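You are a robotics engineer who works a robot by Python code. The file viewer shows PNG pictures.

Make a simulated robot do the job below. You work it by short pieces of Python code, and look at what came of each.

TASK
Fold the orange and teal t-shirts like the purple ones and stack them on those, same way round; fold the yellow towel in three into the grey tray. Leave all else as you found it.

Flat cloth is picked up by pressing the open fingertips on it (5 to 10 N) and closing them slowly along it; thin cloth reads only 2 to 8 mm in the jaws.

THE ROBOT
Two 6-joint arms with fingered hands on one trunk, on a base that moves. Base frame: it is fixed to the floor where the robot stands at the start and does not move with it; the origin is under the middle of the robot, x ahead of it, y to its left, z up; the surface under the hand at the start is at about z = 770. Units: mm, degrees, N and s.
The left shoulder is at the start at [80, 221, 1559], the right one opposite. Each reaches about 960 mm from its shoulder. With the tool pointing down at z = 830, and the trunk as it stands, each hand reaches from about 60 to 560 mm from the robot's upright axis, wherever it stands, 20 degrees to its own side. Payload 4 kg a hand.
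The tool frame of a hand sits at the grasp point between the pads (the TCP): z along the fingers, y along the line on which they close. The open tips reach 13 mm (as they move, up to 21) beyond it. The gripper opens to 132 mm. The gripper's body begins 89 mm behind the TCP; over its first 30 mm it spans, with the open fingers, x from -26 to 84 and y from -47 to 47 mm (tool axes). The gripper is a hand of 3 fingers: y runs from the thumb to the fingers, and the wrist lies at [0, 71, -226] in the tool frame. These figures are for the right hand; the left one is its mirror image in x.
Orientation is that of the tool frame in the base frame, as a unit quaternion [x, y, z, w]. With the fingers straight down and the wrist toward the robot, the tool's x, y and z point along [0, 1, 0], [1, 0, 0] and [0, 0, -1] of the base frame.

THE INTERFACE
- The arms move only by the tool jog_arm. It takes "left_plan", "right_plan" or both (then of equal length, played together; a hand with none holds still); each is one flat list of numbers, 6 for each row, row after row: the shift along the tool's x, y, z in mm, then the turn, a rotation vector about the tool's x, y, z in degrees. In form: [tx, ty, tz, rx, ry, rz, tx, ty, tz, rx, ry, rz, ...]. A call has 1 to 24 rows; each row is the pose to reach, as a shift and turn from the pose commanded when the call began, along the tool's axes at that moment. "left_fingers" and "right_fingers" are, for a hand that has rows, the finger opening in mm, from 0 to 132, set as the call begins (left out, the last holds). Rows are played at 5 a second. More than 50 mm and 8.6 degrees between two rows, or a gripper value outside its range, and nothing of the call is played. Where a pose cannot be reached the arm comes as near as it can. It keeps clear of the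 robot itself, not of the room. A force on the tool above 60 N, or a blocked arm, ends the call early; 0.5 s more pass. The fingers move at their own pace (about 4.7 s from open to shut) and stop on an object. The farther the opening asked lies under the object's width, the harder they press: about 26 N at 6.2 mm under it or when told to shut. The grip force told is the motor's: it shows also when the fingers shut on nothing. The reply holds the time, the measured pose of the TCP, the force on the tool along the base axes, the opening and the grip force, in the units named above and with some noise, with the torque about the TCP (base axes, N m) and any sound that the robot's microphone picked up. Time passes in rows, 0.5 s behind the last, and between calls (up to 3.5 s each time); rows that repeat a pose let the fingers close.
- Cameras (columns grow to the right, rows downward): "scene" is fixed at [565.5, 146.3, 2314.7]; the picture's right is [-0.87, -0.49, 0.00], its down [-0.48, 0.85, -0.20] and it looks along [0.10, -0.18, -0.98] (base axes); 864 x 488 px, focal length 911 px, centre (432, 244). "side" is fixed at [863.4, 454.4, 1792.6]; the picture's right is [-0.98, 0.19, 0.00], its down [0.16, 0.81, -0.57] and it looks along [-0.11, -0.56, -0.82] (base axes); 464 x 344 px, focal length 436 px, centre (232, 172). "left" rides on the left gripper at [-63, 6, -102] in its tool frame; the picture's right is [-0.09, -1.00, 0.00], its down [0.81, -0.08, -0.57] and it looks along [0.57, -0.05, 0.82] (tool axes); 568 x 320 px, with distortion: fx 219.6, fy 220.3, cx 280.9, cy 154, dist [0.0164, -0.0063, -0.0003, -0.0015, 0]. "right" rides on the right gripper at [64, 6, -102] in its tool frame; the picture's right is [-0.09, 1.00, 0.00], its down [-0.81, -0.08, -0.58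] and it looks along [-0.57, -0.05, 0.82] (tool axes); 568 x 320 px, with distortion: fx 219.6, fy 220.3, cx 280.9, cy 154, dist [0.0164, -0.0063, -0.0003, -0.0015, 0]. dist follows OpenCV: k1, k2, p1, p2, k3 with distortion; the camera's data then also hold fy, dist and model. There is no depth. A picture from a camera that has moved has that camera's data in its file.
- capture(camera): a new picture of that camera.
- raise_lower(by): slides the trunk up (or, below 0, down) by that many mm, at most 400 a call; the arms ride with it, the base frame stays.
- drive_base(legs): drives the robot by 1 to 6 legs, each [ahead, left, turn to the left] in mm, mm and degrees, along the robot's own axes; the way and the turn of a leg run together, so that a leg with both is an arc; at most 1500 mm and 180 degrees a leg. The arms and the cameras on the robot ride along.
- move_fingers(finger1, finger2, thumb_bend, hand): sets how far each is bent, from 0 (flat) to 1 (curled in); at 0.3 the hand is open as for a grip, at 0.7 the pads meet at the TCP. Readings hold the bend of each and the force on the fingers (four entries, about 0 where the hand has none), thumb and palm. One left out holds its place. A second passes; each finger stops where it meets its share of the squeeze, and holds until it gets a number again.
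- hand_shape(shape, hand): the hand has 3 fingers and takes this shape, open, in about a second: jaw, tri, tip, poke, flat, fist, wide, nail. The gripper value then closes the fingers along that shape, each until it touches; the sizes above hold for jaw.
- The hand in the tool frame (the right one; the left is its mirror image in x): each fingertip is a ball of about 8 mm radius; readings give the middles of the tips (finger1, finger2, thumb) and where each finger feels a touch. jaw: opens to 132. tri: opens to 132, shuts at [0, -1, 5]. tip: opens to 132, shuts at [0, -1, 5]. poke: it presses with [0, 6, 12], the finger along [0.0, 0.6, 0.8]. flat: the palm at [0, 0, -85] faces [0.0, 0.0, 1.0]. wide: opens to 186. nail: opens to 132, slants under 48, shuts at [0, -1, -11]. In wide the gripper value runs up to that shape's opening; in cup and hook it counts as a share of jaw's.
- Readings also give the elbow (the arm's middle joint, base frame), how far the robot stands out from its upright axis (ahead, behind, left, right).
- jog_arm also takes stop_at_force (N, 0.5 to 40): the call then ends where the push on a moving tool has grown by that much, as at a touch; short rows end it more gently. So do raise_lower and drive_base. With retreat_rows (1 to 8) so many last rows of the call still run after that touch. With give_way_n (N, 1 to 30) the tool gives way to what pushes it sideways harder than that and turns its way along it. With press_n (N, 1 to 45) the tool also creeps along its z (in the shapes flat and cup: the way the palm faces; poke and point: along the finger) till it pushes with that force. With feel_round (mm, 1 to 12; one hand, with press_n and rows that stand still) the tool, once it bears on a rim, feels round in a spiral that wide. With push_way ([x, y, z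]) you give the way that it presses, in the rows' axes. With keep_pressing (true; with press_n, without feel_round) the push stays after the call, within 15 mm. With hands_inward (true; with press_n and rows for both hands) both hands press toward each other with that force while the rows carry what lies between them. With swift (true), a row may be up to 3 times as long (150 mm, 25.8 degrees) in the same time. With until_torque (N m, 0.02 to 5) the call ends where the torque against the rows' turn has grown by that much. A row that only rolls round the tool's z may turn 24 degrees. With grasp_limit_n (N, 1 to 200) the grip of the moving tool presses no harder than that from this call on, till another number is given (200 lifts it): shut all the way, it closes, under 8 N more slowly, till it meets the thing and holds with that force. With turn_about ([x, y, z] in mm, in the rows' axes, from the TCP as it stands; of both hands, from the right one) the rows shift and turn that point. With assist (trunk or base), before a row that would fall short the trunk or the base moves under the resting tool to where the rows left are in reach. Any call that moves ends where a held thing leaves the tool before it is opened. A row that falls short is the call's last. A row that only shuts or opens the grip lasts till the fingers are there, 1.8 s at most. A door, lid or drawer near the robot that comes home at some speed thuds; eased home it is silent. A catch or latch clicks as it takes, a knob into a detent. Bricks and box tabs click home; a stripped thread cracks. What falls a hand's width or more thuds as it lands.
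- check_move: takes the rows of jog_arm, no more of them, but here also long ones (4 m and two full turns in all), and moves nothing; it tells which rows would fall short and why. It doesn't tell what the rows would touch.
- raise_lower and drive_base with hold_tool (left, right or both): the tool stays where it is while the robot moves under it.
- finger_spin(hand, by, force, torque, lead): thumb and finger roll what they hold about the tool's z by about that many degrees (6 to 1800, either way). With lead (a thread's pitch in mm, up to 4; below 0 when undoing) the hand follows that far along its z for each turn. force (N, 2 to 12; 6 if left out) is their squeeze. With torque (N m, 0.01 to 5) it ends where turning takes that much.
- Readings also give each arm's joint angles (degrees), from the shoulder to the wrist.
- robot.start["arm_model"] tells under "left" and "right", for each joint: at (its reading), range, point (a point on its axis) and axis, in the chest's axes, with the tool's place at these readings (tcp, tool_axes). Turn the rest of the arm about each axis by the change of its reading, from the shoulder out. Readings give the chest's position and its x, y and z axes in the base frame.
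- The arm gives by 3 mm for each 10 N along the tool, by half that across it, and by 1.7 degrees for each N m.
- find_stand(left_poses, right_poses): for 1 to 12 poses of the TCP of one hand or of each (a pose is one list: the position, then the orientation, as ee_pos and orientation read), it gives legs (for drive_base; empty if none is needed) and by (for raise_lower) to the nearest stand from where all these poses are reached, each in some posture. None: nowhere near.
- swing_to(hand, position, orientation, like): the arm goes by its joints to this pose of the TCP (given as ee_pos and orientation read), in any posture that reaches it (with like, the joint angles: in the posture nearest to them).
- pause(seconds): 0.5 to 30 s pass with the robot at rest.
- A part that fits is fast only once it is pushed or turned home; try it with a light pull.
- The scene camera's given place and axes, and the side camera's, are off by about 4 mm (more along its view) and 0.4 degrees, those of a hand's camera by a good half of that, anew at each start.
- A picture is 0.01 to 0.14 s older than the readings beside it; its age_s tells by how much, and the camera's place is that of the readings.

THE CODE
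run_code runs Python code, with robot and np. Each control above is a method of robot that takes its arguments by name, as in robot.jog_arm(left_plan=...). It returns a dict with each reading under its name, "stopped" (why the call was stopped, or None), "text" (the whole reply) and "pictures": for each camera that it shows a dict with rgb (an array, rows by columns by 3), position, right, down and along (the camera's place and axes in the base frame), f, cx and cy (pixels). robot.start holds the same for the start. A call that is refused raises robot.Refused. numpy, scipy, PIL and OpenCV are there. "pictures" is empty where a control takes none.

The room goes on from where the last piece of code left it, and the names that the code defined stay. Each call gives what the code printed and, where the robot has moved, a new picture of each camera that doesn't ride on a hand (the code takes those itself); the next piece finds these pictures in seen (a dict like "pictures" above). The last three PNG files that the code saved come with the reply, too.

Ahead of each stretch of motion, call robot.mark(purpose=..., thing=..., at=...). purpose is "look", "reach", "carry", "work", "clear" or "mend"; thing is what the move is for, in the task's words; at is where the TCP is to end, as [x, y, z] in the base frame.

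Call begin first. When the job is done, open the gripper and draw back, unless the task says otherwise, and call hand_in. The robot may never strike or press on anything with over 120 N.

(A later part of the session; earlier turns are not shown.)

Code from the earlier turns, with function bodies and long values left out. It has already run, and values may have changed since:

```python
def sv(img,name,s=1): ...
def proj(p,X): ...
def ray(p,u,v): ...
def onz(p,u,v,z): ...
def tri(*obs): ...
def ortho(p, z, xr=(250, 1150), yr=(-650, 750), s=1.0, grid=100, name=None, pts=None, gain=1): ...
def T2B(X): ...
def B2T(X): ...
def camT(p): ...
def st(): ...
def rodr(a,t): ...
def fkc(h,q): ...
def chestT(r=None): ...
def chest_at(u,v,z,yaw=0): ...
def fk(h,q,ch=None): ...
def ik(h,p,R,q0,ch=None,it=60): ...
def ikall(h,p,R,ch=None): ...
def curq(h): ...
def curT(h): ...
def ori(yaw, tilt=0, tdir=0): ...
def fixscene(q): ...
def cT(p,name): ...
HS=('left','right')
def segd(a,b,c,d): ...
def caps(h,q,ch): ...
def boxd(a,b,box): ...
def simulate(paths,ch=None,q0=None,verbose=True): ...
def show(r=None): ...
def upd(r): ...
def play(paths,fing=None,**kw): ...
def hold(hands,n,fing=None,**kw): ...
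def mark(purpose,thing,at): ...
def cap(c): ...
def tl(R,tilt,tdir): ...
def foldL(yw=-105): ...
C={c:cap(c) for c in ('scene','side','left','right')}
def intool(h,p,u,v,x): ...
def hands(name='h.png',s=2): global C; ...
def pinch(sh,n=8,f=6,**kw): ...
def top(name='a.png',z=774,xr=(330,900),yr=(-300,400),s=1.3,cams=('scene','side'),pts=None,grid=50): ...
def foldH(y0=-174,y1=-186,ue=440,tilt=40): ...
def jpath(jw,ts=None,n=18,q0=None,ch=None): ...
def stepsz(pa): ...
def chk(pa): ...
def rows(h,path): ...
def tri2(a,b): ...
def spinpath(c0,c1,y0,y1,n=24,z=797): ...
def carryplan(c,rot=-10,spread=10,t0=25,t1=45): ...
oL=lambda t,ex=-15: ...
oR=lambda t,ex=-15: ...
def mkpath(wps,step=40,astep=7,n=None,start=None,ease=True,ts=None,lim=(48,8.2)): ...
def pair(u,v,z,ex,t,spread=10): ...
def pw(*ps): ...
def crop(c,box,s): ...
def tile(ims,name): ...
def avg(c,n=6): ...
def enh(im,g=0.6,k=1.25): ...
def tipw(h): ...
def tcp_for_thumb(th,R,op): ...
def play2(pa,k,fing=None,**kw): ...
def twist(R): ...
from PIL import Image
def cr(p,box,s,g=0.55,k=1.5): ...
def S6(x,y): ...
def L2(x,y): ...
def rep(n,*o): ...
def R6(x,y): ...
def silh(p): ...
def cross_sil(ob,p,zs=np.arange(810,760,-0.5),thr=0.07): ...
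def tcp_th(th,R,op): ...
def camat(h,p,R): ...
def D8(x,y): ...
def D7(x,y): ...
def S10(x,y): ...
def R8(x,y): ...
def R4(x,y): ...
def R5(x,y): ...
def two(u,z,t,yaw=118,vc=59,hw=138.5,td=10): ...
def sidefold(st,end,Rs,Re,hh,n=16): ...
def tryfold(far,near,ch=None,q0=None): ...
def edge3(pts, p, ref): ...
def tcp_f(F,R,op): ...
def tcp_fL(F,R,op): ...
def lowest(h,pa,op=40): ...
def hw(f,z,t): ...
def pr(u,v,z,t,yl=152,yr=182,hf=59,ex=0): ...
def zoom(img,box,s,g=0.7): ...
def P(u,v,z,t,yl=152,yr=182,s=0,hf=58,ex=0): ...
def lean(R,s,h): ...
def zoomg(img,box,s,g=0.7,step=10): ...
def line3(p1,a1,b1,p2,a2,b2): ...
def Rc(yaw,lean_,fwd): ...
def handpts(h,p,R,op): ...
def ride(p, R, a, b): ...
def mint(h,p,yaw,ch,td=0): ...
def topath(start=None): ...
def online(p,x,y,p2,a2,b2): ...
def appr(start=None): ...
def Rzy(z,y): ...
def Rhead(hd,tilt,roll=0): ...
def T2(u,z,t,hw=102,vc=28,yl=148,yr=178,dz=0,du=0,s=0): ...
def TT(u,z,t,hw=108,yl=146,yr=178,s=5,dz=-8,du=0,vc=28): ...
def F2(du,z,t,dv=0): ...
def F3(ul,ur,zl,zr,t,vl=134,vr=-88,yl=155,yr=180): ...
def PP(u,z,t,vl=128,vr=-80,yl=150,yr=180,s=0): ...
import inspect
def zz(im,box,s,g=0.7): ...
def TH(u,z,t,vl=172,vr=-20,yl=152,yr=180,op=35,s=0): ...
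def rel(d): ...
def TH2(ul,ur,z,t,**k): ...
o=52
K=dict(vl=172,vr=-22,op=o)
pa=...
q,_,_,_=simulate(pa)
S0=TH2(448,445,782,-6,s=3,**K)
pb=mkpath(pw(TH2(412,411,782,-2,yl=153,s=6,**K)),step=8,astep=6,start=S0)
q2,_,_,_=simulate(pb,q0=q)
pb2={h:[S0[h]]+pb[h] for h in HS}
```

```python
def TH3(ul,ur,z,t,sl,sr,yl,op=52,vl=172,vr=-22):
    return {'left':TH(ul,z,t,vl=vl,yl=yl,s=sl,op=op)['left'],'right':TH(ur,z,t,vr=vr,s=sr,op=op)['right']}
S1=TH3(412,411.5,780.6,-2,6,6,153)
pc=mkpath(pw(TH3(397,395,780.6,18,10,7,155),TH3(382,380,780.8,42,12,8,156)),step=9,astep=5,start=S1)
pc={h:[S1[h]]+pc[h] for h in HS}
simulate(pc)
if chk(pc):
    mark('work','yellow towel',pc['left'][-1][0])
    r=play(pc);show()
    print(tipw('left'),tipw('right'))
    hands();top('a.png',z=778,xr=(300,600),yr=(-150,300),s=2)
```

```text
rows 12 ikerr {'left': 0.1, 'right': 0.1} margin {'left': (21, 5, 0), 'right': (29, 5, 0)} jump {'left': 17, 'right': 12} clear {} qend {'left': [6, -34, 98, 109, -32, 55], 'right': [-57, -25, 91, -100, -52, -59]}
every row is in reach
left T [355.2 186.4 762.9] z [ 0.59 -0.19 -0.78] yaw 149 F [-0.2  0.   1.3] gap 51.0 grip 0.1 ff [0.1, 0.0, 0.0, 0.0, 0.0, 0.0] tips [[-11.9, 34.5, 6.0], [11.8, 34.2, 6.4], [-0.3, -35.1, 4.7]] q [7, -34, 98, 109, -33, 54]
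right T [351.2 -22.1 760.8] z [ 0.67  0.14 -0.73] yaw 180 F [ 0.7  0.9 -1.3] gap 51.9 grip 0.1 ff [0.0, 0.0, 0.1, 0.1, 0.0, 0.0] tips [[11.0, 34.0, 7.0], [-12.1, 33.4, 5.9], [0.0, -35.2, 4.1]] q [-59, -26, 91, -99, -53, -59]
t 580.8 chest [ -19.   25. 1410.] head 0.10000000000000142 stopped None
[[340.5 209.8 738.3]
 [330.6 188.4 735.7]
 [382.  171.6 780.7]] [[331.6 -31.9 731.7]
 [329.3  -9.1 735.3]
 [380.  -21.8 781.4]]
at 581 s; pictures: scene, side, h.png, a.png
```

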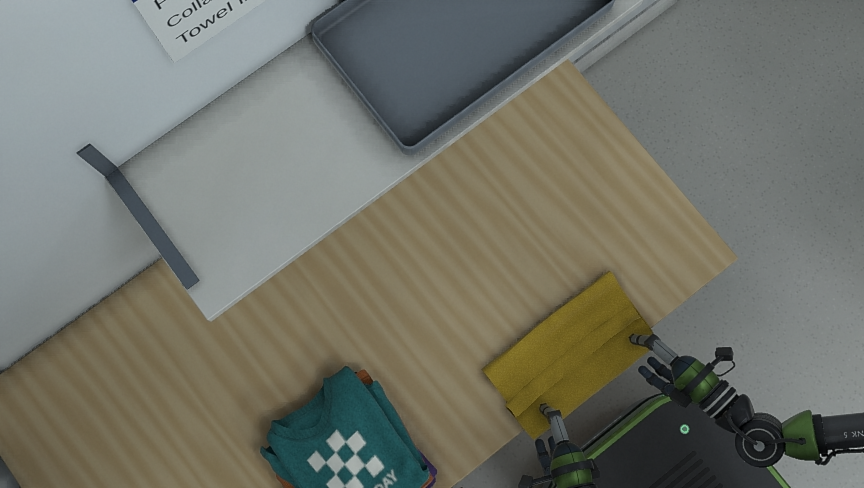

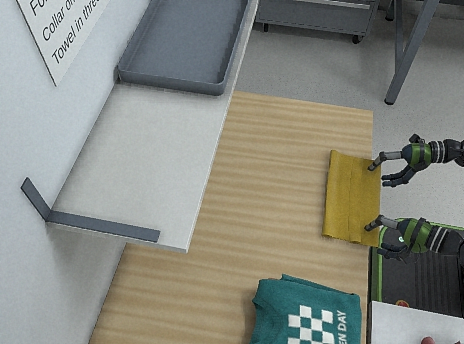

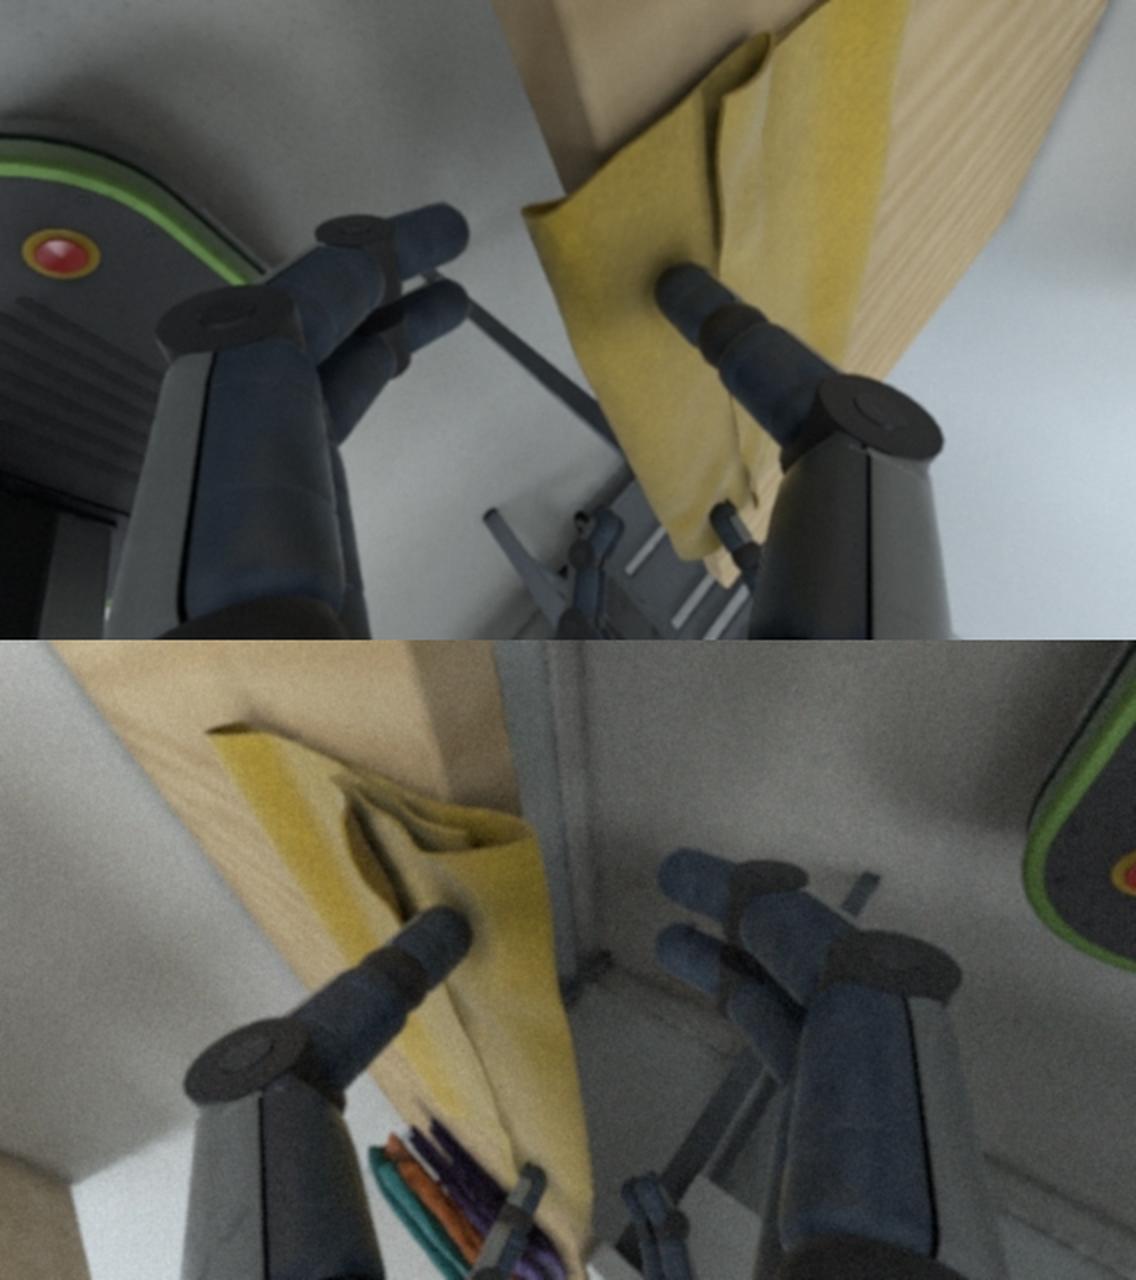

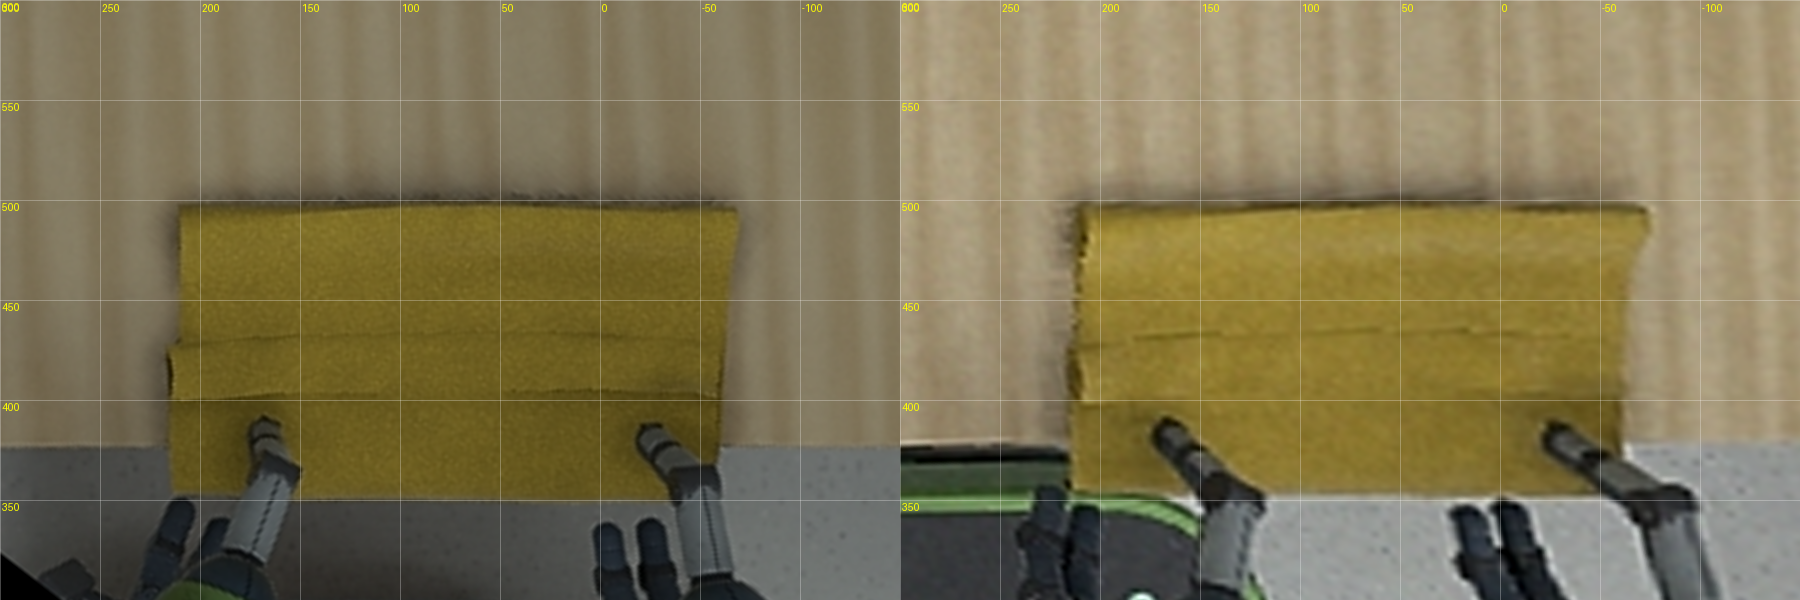

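```python
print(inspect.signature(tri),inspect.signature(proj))
def onv(c,px,v):
    a=onz(c,px[0],px[1],760);b=onz(c,px[0],px[1],780);return (a+(b-a)*(v-a[1])/(b[1]-a[1])).round(1)
print('L apex',[onv(C['left'],(262,105),v) for v in (211,215,219)])
print('R apex',[onv(C['right'],(267.5,95),v) for v in (-56,-60,-64)])
print('R inner',[onv(C['right'],(236,97),v) for v in (-56,-60,-64)])
print('table edge R',onz(C['right'],215,35,770).round(1),onz(C['right'],222,78,770).round(1),'L',onz(C['left'],277,30,770).round(1),onz(C['left'],297,78,770).round(1))
for c in ('left','right'):
    print(c,[ (z,np.round(onz(C[c],*px,z)).tolist()) for px in ([(280,160)] if c=='left' else [(277,150)]) for z in (755,765,775)])
A=avg('right',4);Bq=avg('left',4)
ra=A['rgb'] if isinstance(A,dict) else A; la=Bq['rgb'] if isinstance(Bq,dict) else Bq
Image.fromarray(np.vstack([zz(ra,(150,40,390,180),6),zz(la,(170,30,410,170),6)])).save('a.png')
```

```text
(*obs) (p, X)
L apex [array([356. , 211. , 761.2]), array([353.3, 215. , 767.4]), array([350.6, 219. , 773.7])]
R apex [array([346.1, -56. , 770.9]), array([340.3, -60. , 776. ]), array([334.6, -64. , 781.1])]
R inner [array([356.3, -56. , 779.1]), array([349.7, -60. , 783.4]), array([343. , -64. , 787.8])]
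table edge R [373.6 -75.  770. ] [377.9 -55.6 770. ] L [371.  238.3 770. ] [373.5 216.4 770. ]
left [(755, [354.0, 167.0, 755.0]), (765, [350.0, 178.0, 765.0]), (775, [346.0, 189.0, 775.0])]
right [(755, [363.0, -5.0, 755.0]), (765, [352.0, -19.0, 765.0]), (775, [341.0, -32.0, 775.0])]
at 581 s; pictures: a.png
```

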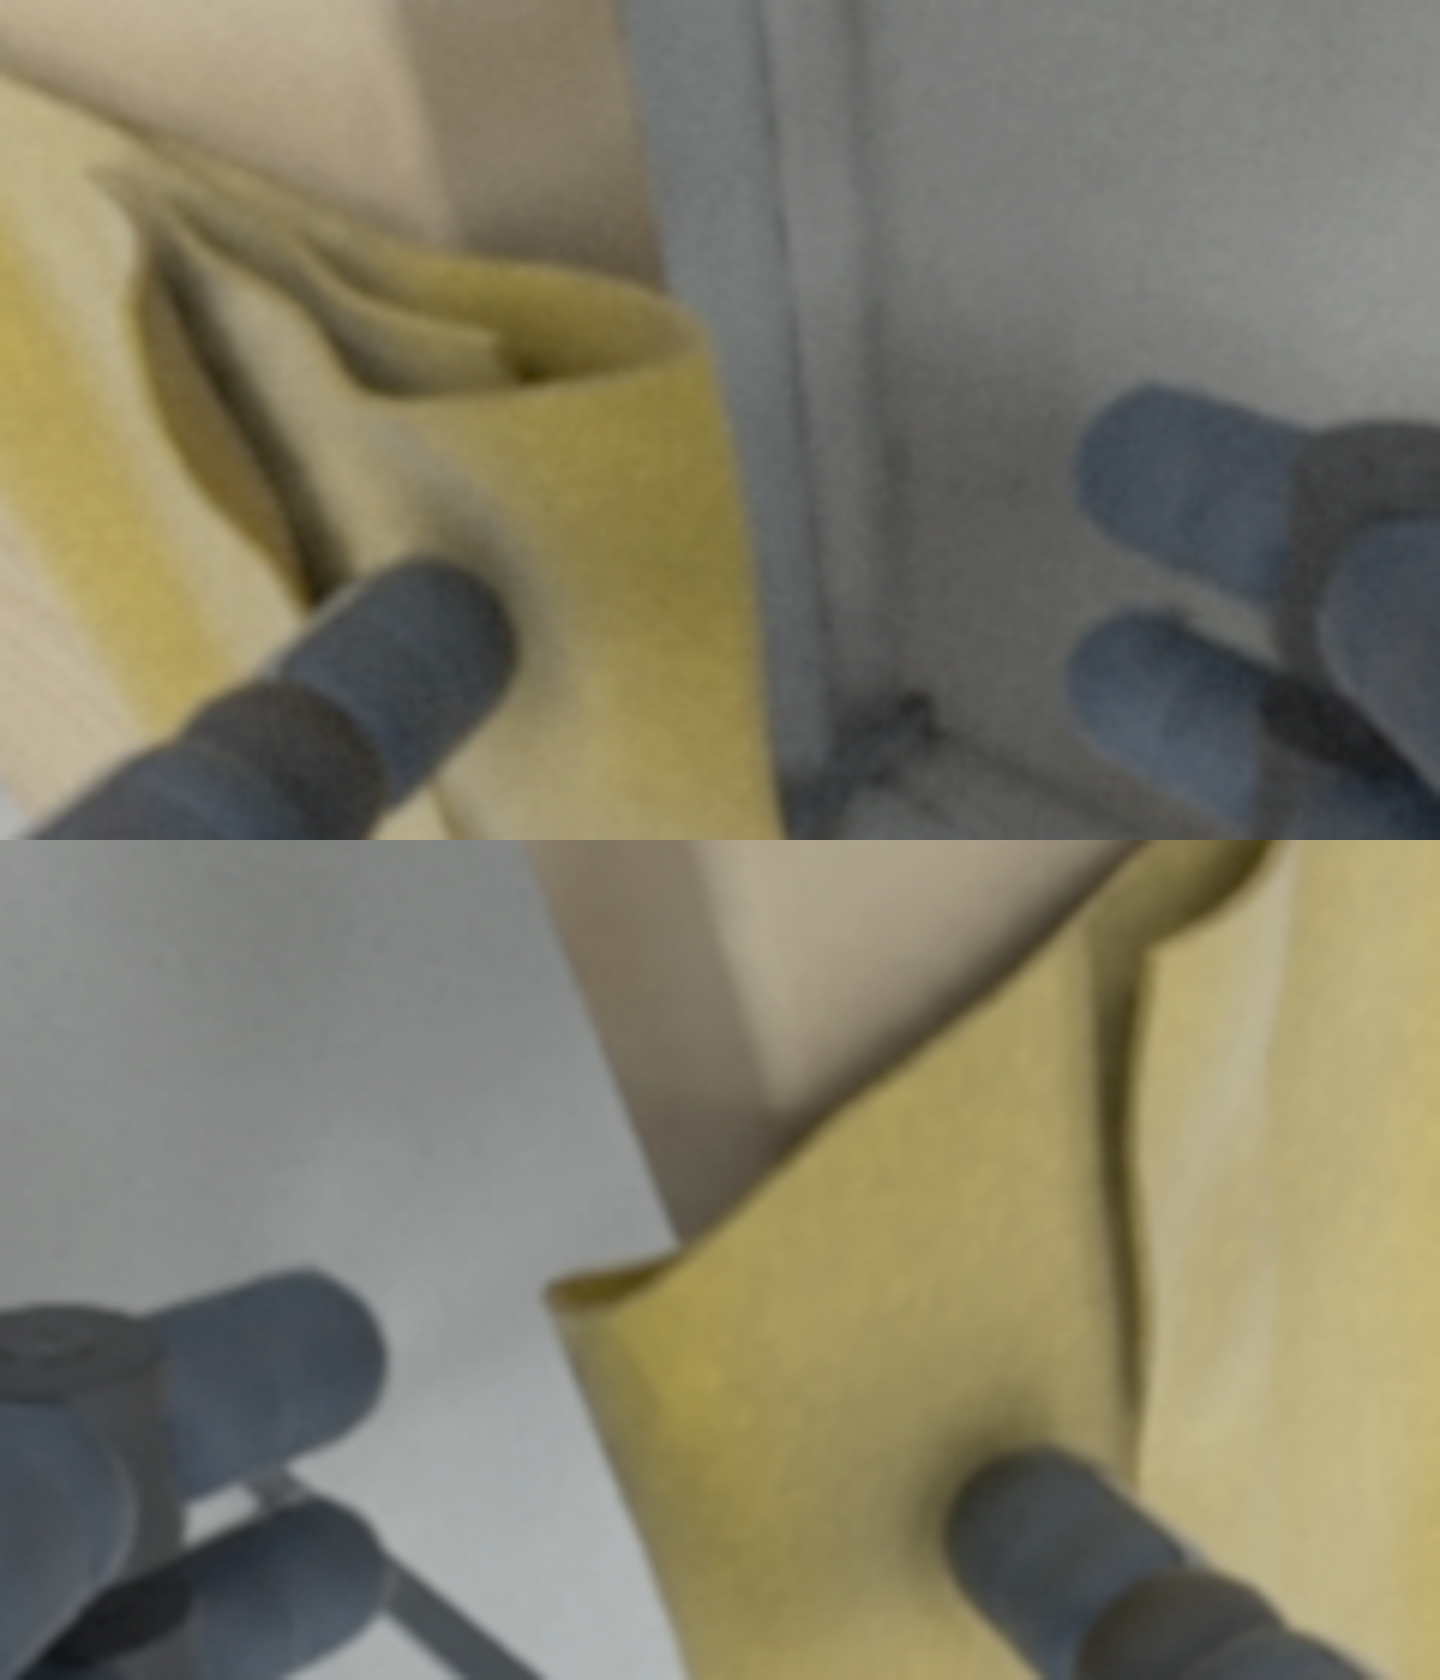

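```python
ops=[46,41,35,30,24,19,18,18]
ths=[(380.5,785),(382,786),(384,786.5),(385.5,786.5),(386.5,787),(387,789),(386,792),(386,793)]
ts_=[43,44.5,46,46,46,46,46,46]
pa={h:[] for h in HS}
for op_,(u_,z_),t_ in zip(ops,ths,ts_):
    P=TH3(u_-1,u_,z_,t_,12,8,156,op=op_)
    for h in HS:pa[h].append(P[h])
    print(op_,[[handpts(h,*P[h],op_)[k][0][[0,2]].astype(int).tolist() for k in ('thumb','f1','f2')] for h in HS])
simulate(pa)
if chk(pa):
    mark('reach','yellow towel',pa['left'][-1][0])
    r=play(pa,fing={'left':18,'right':18},stop_at_force=12);show()
    print(tipw('left'),tipw('right'))
    hands();top('a.png',z=778,xr=(300,600),yr=(-150,300),s=2)
```

```text
46 [[[380, 785], [333, 744], [343, 747]], [[380, 785], [336, 741], [334, 743]]]
41 [[[381, 786], [339, 747], [349, 751]], [[382, 786], [343, 744], [340, 747]]]
35 [[[383, 786], [346, 751], [356, 754]], [[384, 786], [350, 748], [348, 750]]]
30 [[[384, 786], [350, 754], [361, 757]], [[386, 786], [355, 752], [353, 754]]]
24 [[[386, 787], [355, 759], [365, 762]], [[386, 787], [360, 757], [358, 759]]]
19 [[[386, 789], [359, 764], [369, 767]], [[387, 789], [364, 762], [362, 764]]]
18 [[[385, 792], [359, 767], [369, 771]], [[386, 792], [364, 766], [361, 768]]]
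18 [[[385, 793], [359, 768], [369, 772]], [[386, 793], [364, 767], [361, 769]]]
 rows 8 ikerr {'left': 0.3, 'right': 0.2} margin {'left': (32, 1, 0), 'right': (40, 1, 0)} jump {'left': 4, 'right': 2} clear {} qend {'left': [3, -33, 100, 116, -30, 48], 'right': [-54, -25, 92, -105, -50, -58]}
every row is in reach
left T [368.6 180.4 783.7] z [ 0.64 -0.19 -0.74] yaw 148 F [-7.8 -0.1 -0.3] gap 12.4 grip 0.6 ff [0.0, 0.0, 0.0, 0.1, 0.0, 0.1] tips [[-12.1, 16.9, 5.8], [11.5, 12.2, 5.4], [0.5, -15.5, 3.8]] q [3, -34, 100, 116, -30, 48]
right T [370.3 -22.8 783.5] z [ 0.71  0.14 -0.69] yaw -180 F [ 0.6  1.2 -2.5] gap 12.1 grip 1.1 ff [0.1, 0.0, 0.0, 0.0, 0.0, 0.0] tips [[12.6, 11.7, 3.8], [-12.0, 12.3, 3.7], [-0.3, -14.8, 3.4]] q [-55, -26, 93, -104, -51, -58]
t 583.3 chest [ -19.   24. 1410.] head 0.10000000000000142 stopped None
[[366.7 197.  770. ]
 [359.4 174.  770.1]
 [380.7 172.9 791. ]] [[366.1 -34.8 771.3]
 [363.1 -10.5 773.3]
 [383.  -22.1 791.8]]
at 583 s; pictures: scene, side, h.png, a.png
```

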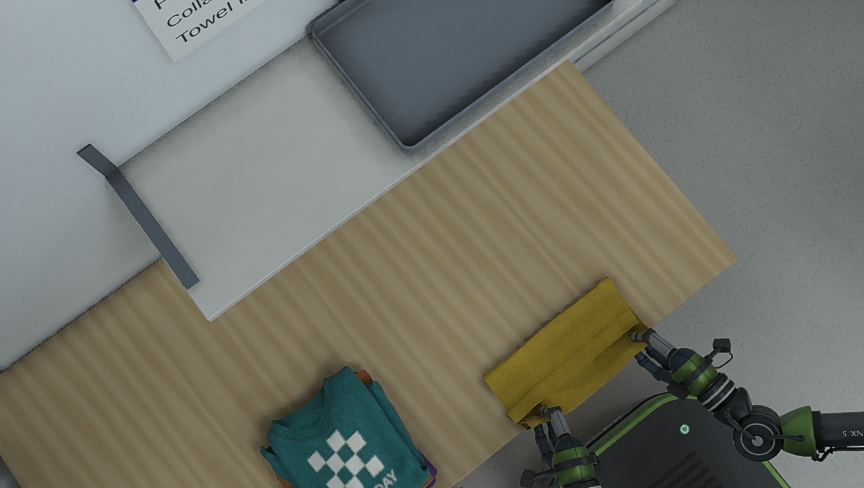

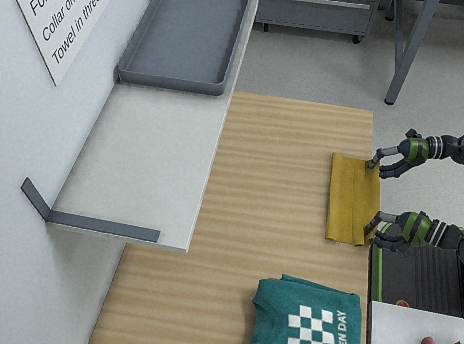

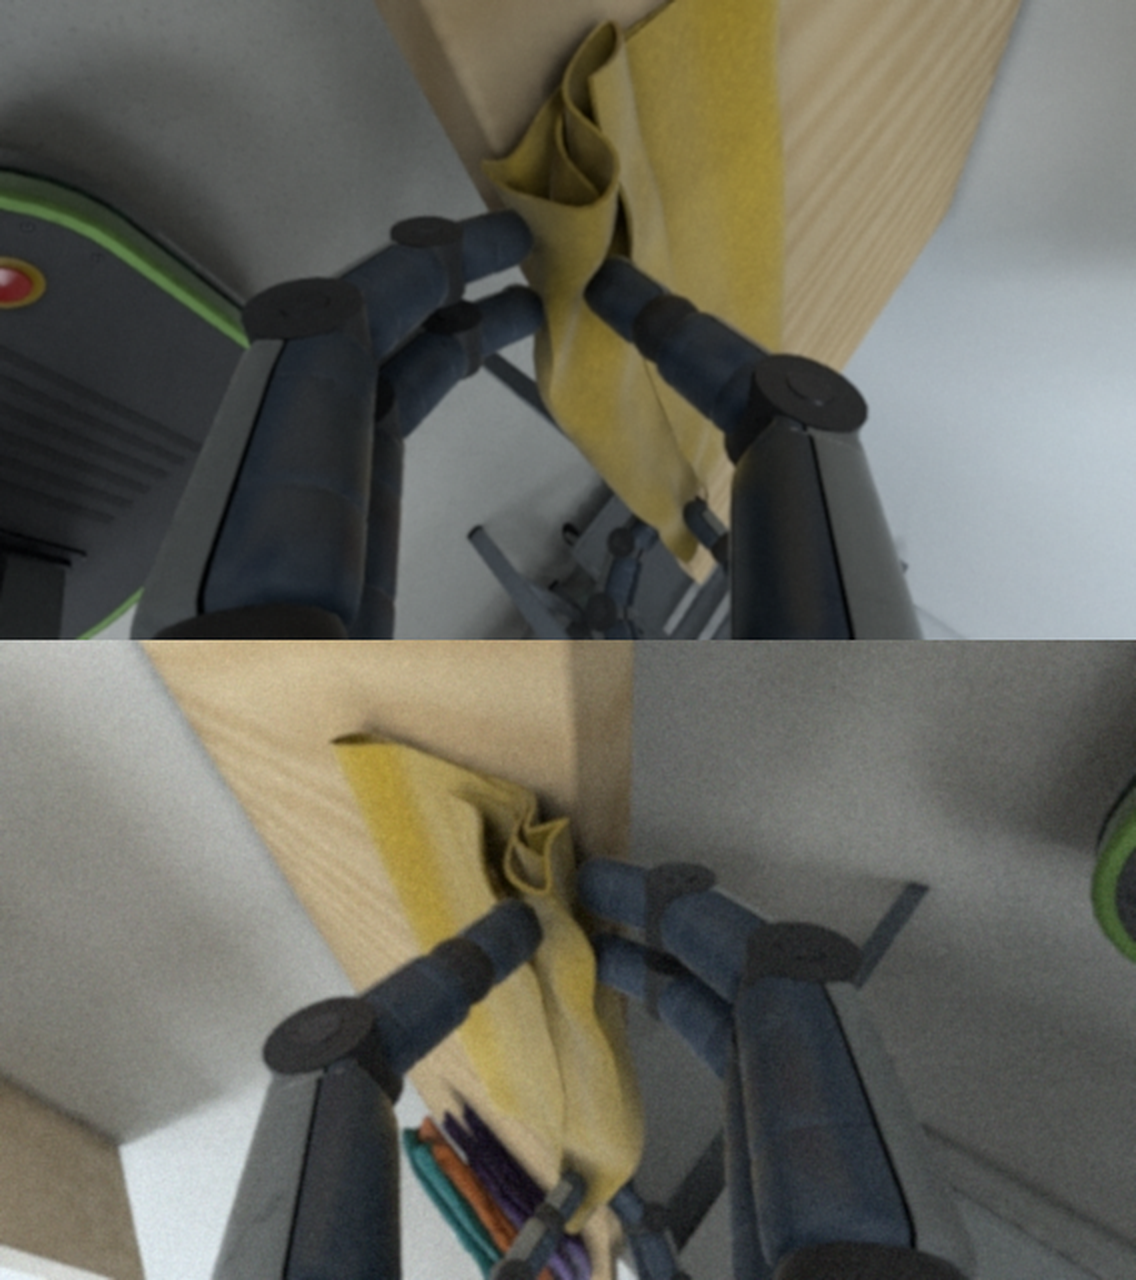

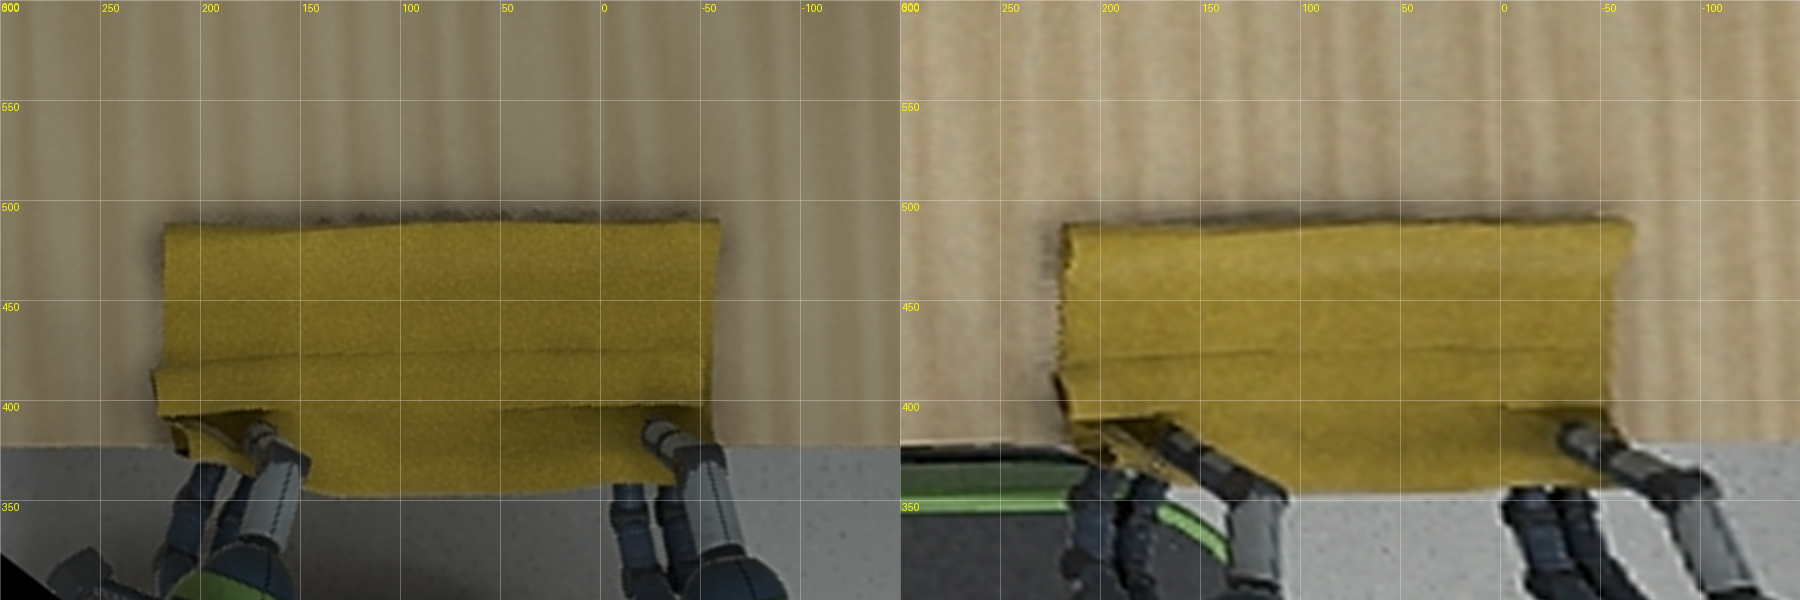

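```python
A=avg('right',6);Bq=avg('left',6)
ra=A['rgb'] if isinstance(A,dict) else A; la=Bq['rgb'] if isinstance(Bq,dict) else Bq
Image.fromarray(np.hstack([zz(ra,(220,60,340,200),7),zz(la,(220,0,340,140),7)])).save('a.png')
Image.fromarray(np.hstack([zz(ra,(240,180,360,320),7),zz(la,(250,150,370,290),7)])).save('b.png')
```

```text
at 583 s; pictures: a.png, b.png
```

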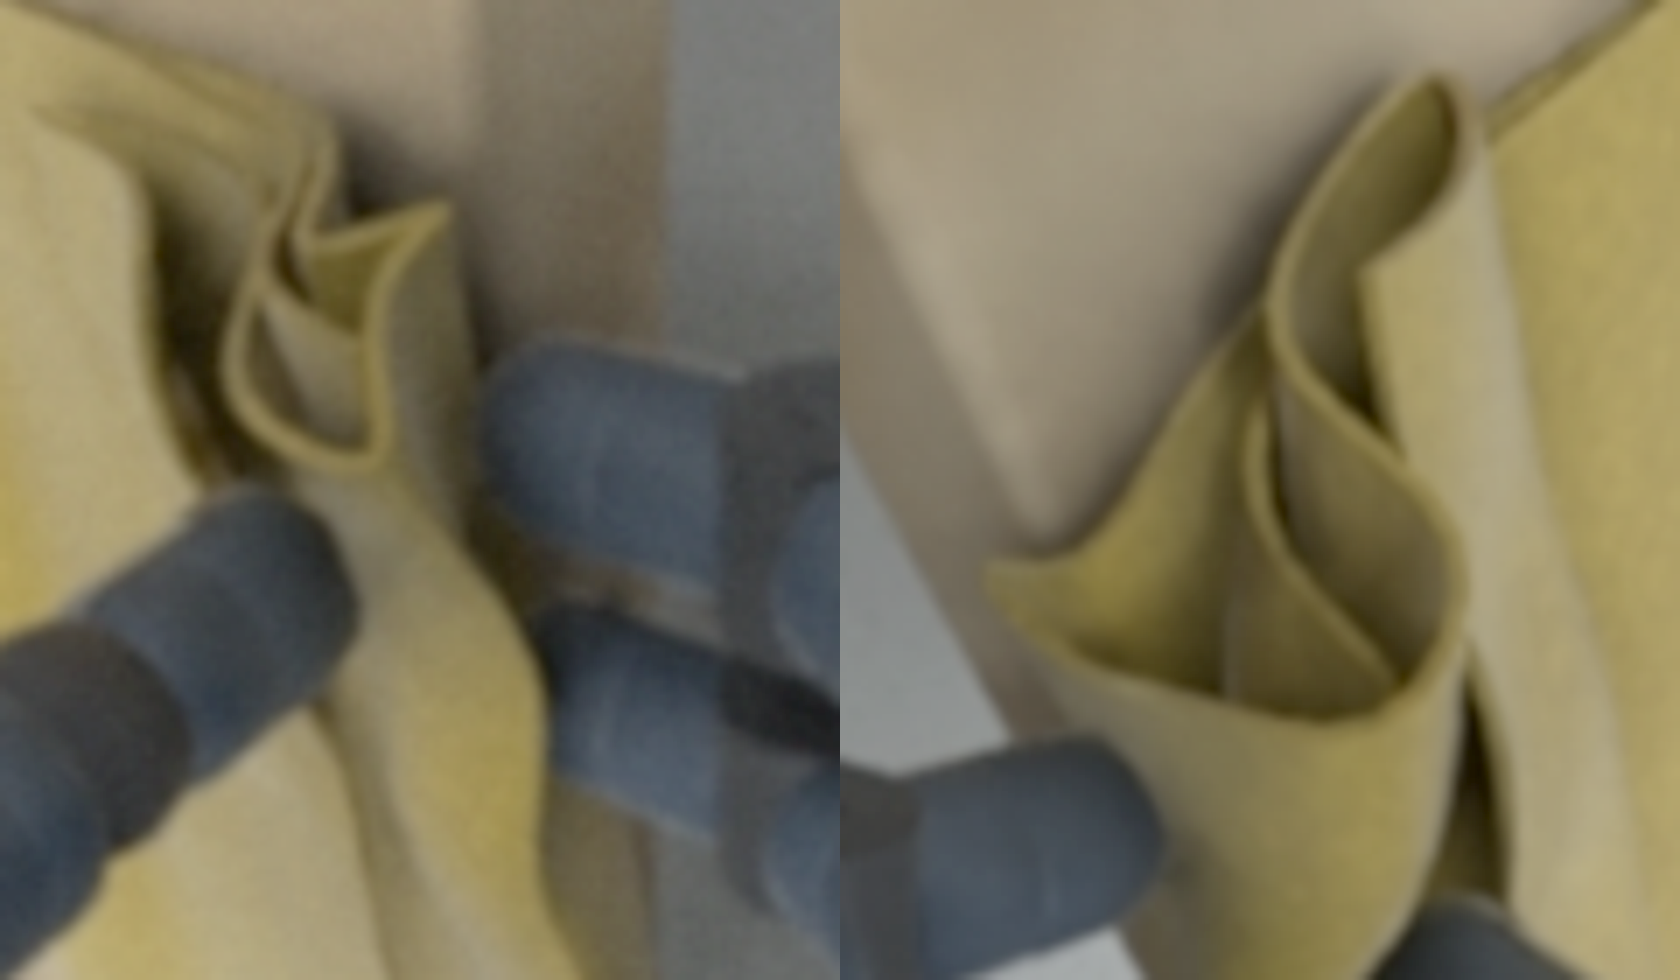

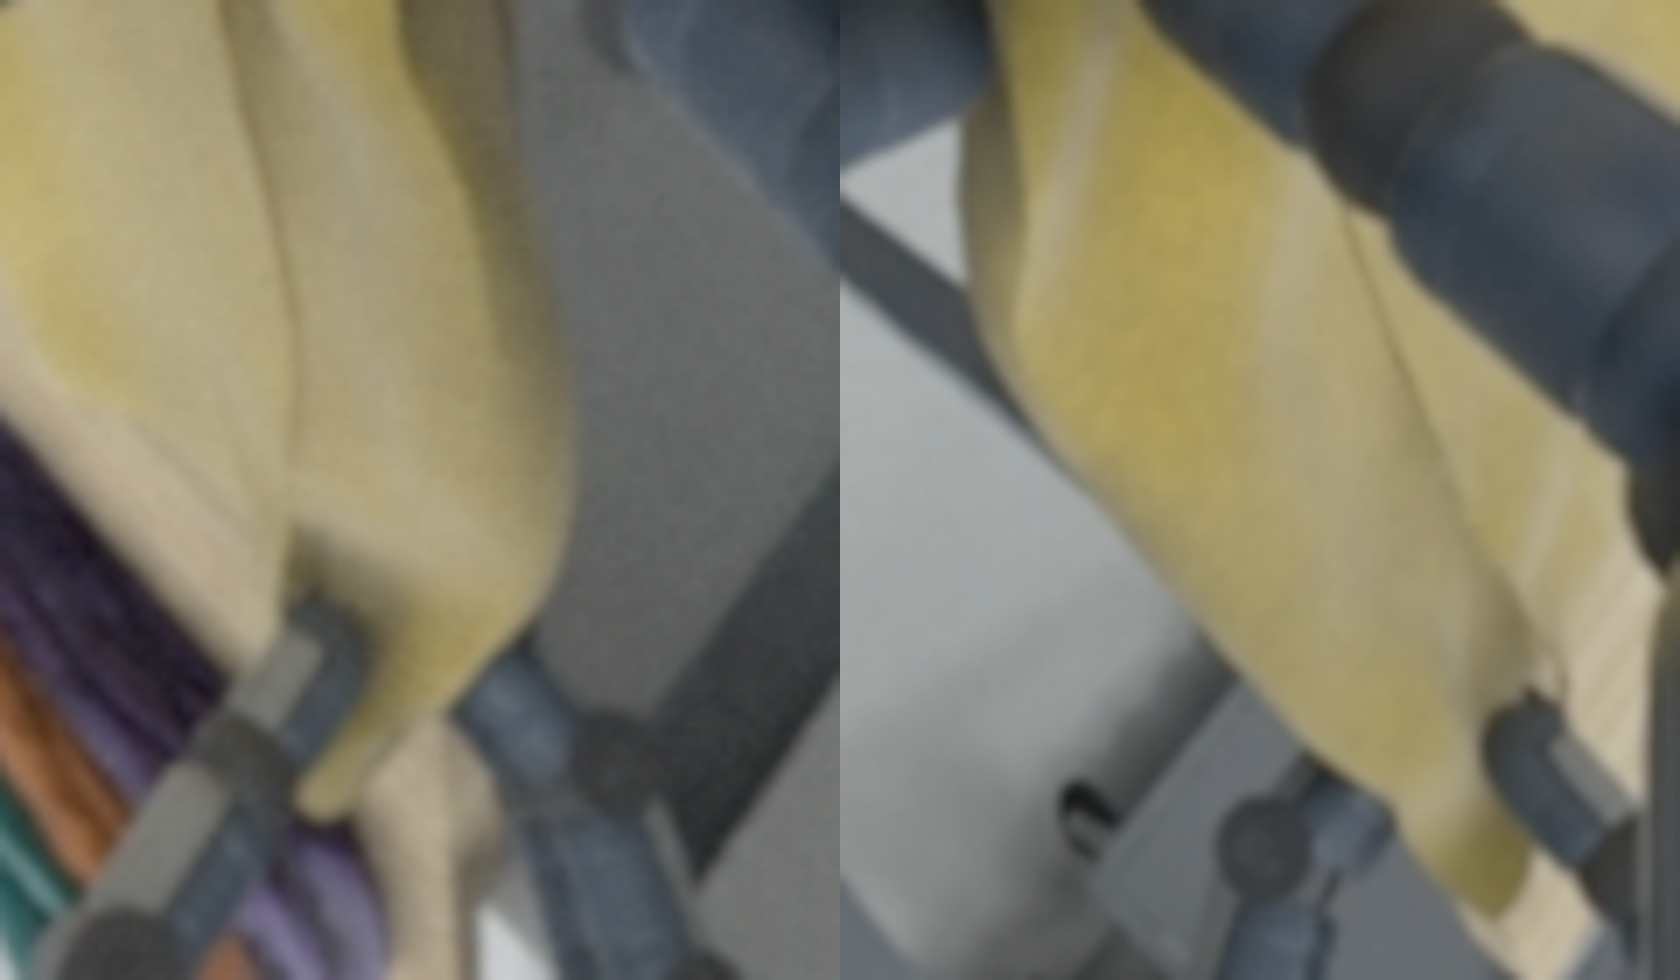

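```python
ops=[12,17,23,29,35,40,44,44]
ths=[(379,792),(380,792.5),(381,793),(382,793),(383,793),(384,793),(385,792),(385,791)]
ts_=[46,47,48,49,50,51,52,52]
pa={h:[] for h in HS}
for op_,(u_,z_),t_ in zip(ops,ths,ts_):
    P=TH3(u_,u_+1,z_,t_,12,8,156,op=op_,vl=174,vr=-18)
    for h in HS:pa[h].append(P[h])
print([[handpts(h,*P[h],op_)[k][0][[0,2]].astype(int).tolist() for k in ('thumb','f1','f2')] for h in HS])
simulate(pa)
if chk(pa):
    mark('mend','yellow towel',pa['left'][-1][0])
    r=play(pa,fing={'left':44,'right':44});show()
    print(tipw('left'),tipw('right'))
    hands();top('a.png',z=778,xr=(300,600),yr=(-150,300),s=2)
```

```text
[[[385, 791], [347, 745], [356, 750]], [[386, 791], [351, 742], [348, 744]]]
 rows 8 ikerr {'left': 0.3, 'right': 0.2} margin {'left': (32, 1, 0), 'right': (41, 1, 0)} jump {'left': 3, 'right': 2} clear {} qend {'left': [7, -33, 93, 126, -40, 34], 'right': [-59, -23, 84, -112, -60, -49]}
every row is in reach
left T [367.1 187.8 772.7] z [ 0.72 -0.19 -0.67] yaw 144 F [-1.   0.2  0.5] gap 42.8 grip 0.0 ff [0.0, 0.0, 0.1, 0.1, 0.0, 0.0] tips [[-12.2, 29.3, 5.9], [11.7, 30.5, 5.0], [0.6, -30.5, 4.1]] q [7, -33, 94, 126, -40, 34]
right T [364.6 -18.1 769.8] z [ 0.78  0.14 -0.61] yaw 180 F [ 0.8  1.3 -2.8] gap 43.5 grip 0.1 ff [0.0, 0.1, 0.1, 0.1, 0.0, 0.0] tips [[12.0, 30.2, 5.1], [-11.9, 29.9, 5.7], [-0.4, -31.2, 3.7]] q [-60, -23, 84, -112, -61, -50]
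t 585.2 chest [ -18.   25. 1410.] head 0.10000000000000142 stopped None
[[359.8 209.6 750. ]
 [348.8 188.9 745.2]
 [387.  174.  791.7]] [[351.4 -29.2 741.8]
 [349.4  -5.5 743.8]
 [386.7 -17.2 792.2]]
at 585 s; pictures: scene, side, h.png, a.png
```

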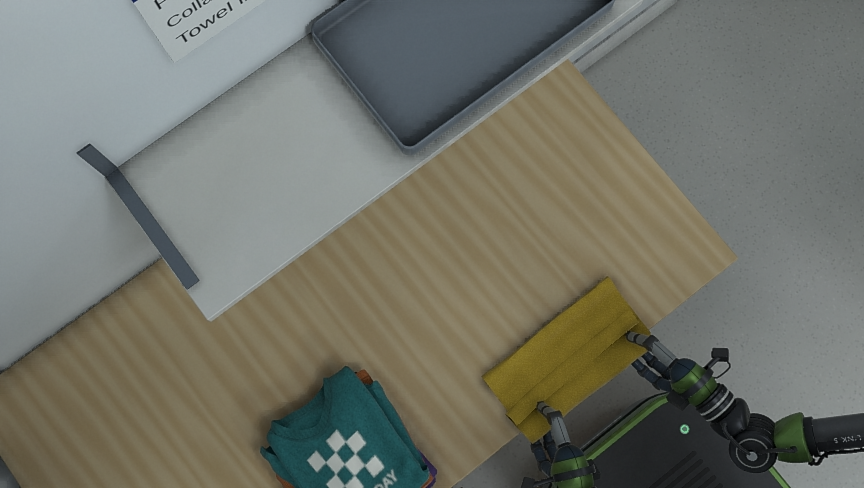

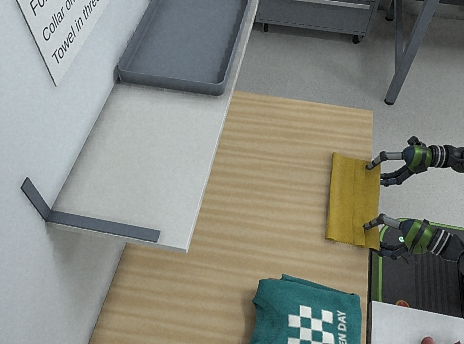

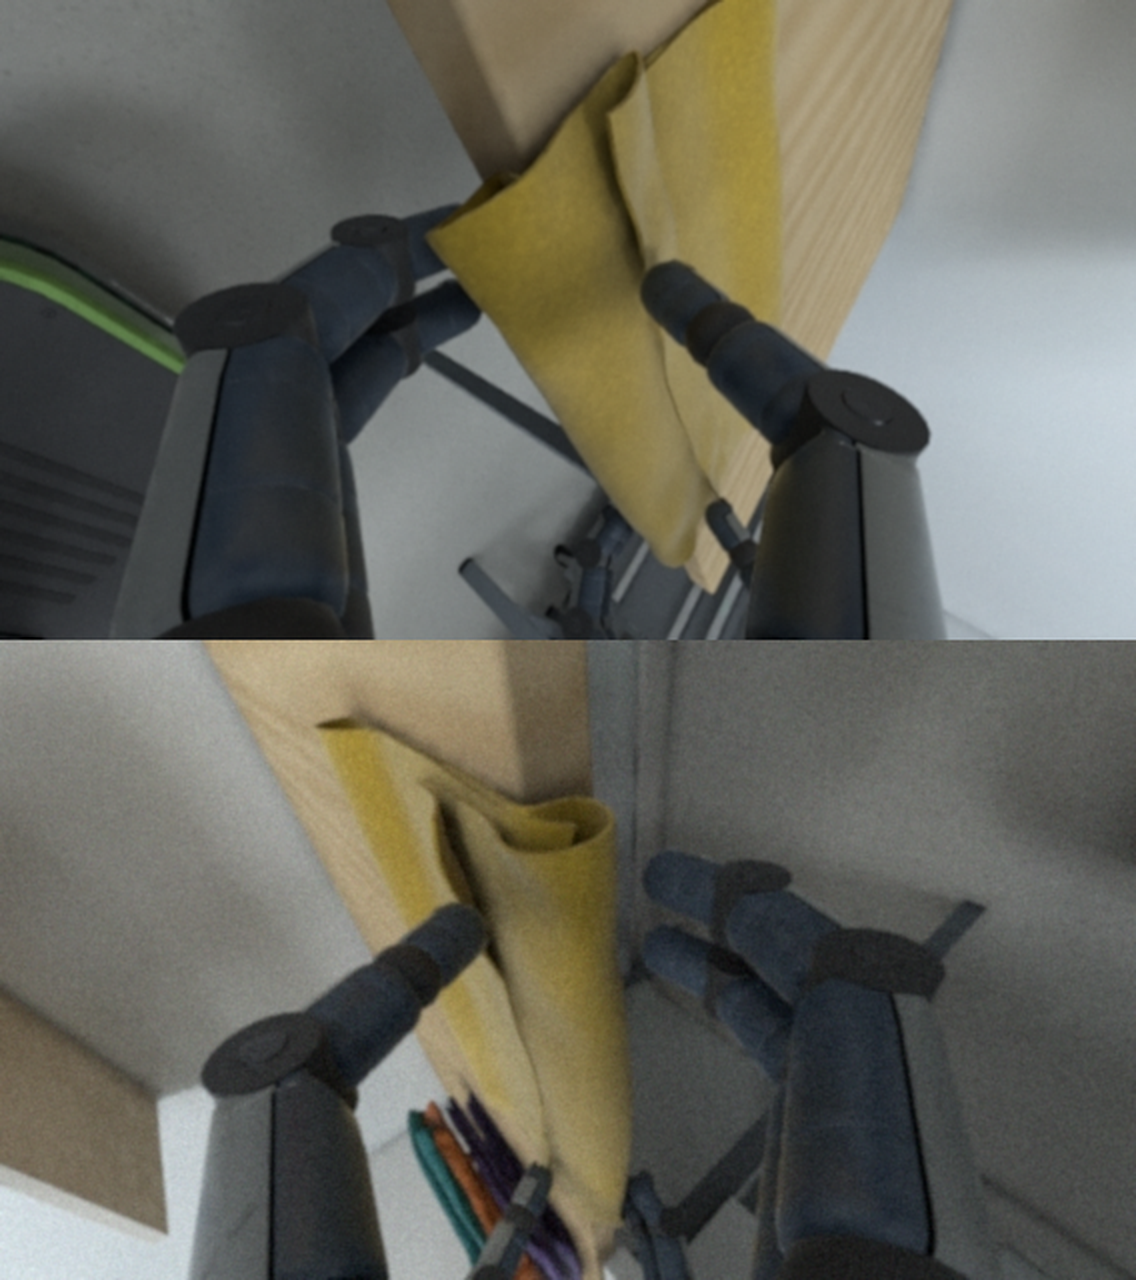

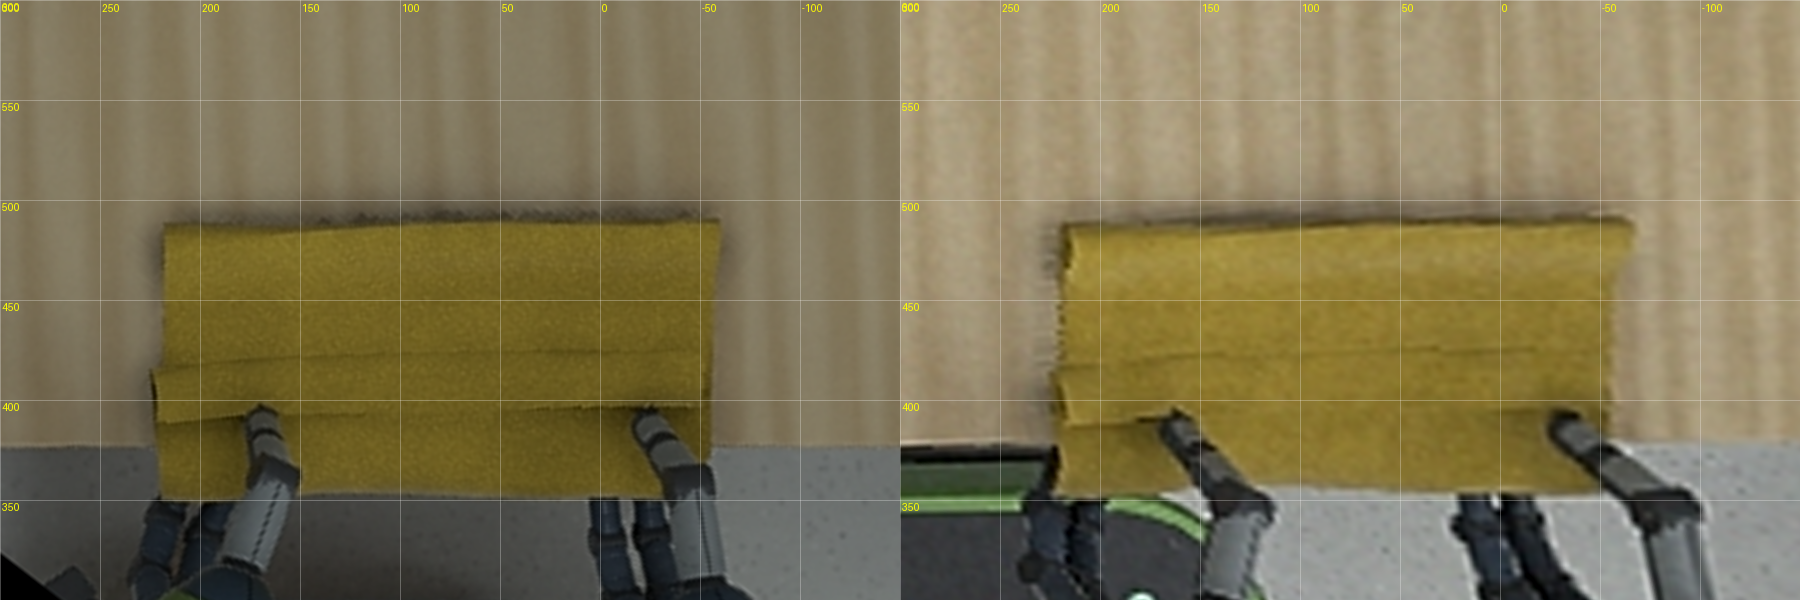

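```python
A=avg('right',6);Bq=avg('left',6)
ra=A['rgb'] if isinstance(A,dict) else A; la=Bq['rgb'] if isinstance(Bq,dict) else Bq
Image.fromarray(np.hstack([zz(ra,(220,50,350,190),7),zz(la,(190,40,320,180),7)])).save('a.png')
for nm,px in [('out',(306,89)),('low',(297,80)),('low2',(283,80)),('corner',(262,82)),('top',(275,105)),('inner',(288,92)),('tblbot',(295,70)),('tbltop',(257,60))]:
    print(nm,[onv(C['right'],px,v) for v in (-50,-55)])
for nm,px in [('apex',(214,118)),('bot',(247,87))]:
    print(nm,[onv(C['left'],px,v) for v in (217,221)])
print(onz(C['right'],257,60,770),onz(C['right'],254,10,770),onz(C['left'],258,75,770),onz(C['left'],222,5,770))
```

```text
out [array([352.8, -50. , 762.5]), array([345.7, -55. , 769.2])]
low [array([362.3, -50. , 759.3]), array([354.1, -55. , 766.3])]
low2 [array([367.3, -50. , 763.5]), array([358.6, -55. , 770.1])]
corner [array([373.4, -50. , 771.4]), array([364., -55., 777.])]
top [array([352.4, -50. , 779.7]), array([345.3, -55. , 784.5])]
inner [array([356.7, -50. , 769.4]), array([349.1, -55. , 775.3])]
tblbot [array([371.4, -50. , 752.5]), array([362.2, -55. , 760.3])]
tbltop [array([398.6, -50. , 757.1]), array([386.3, -55. , 764.4])]
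apex [array([349.4, 217. , 758.6]), array([346.8, 221. , 766. ])]
bot [array([373.7, 217. , 757.5]), array([369.1, 221. , 765. ])]
[376.91392912 -58.85879105 770.        ] [373.07696113 -78.35027346 770.        ] [374.08307578 224.48066488 770.        ] [371.98581307 253.35417253 770.        ]
at 585 s; pictures: a.png
```

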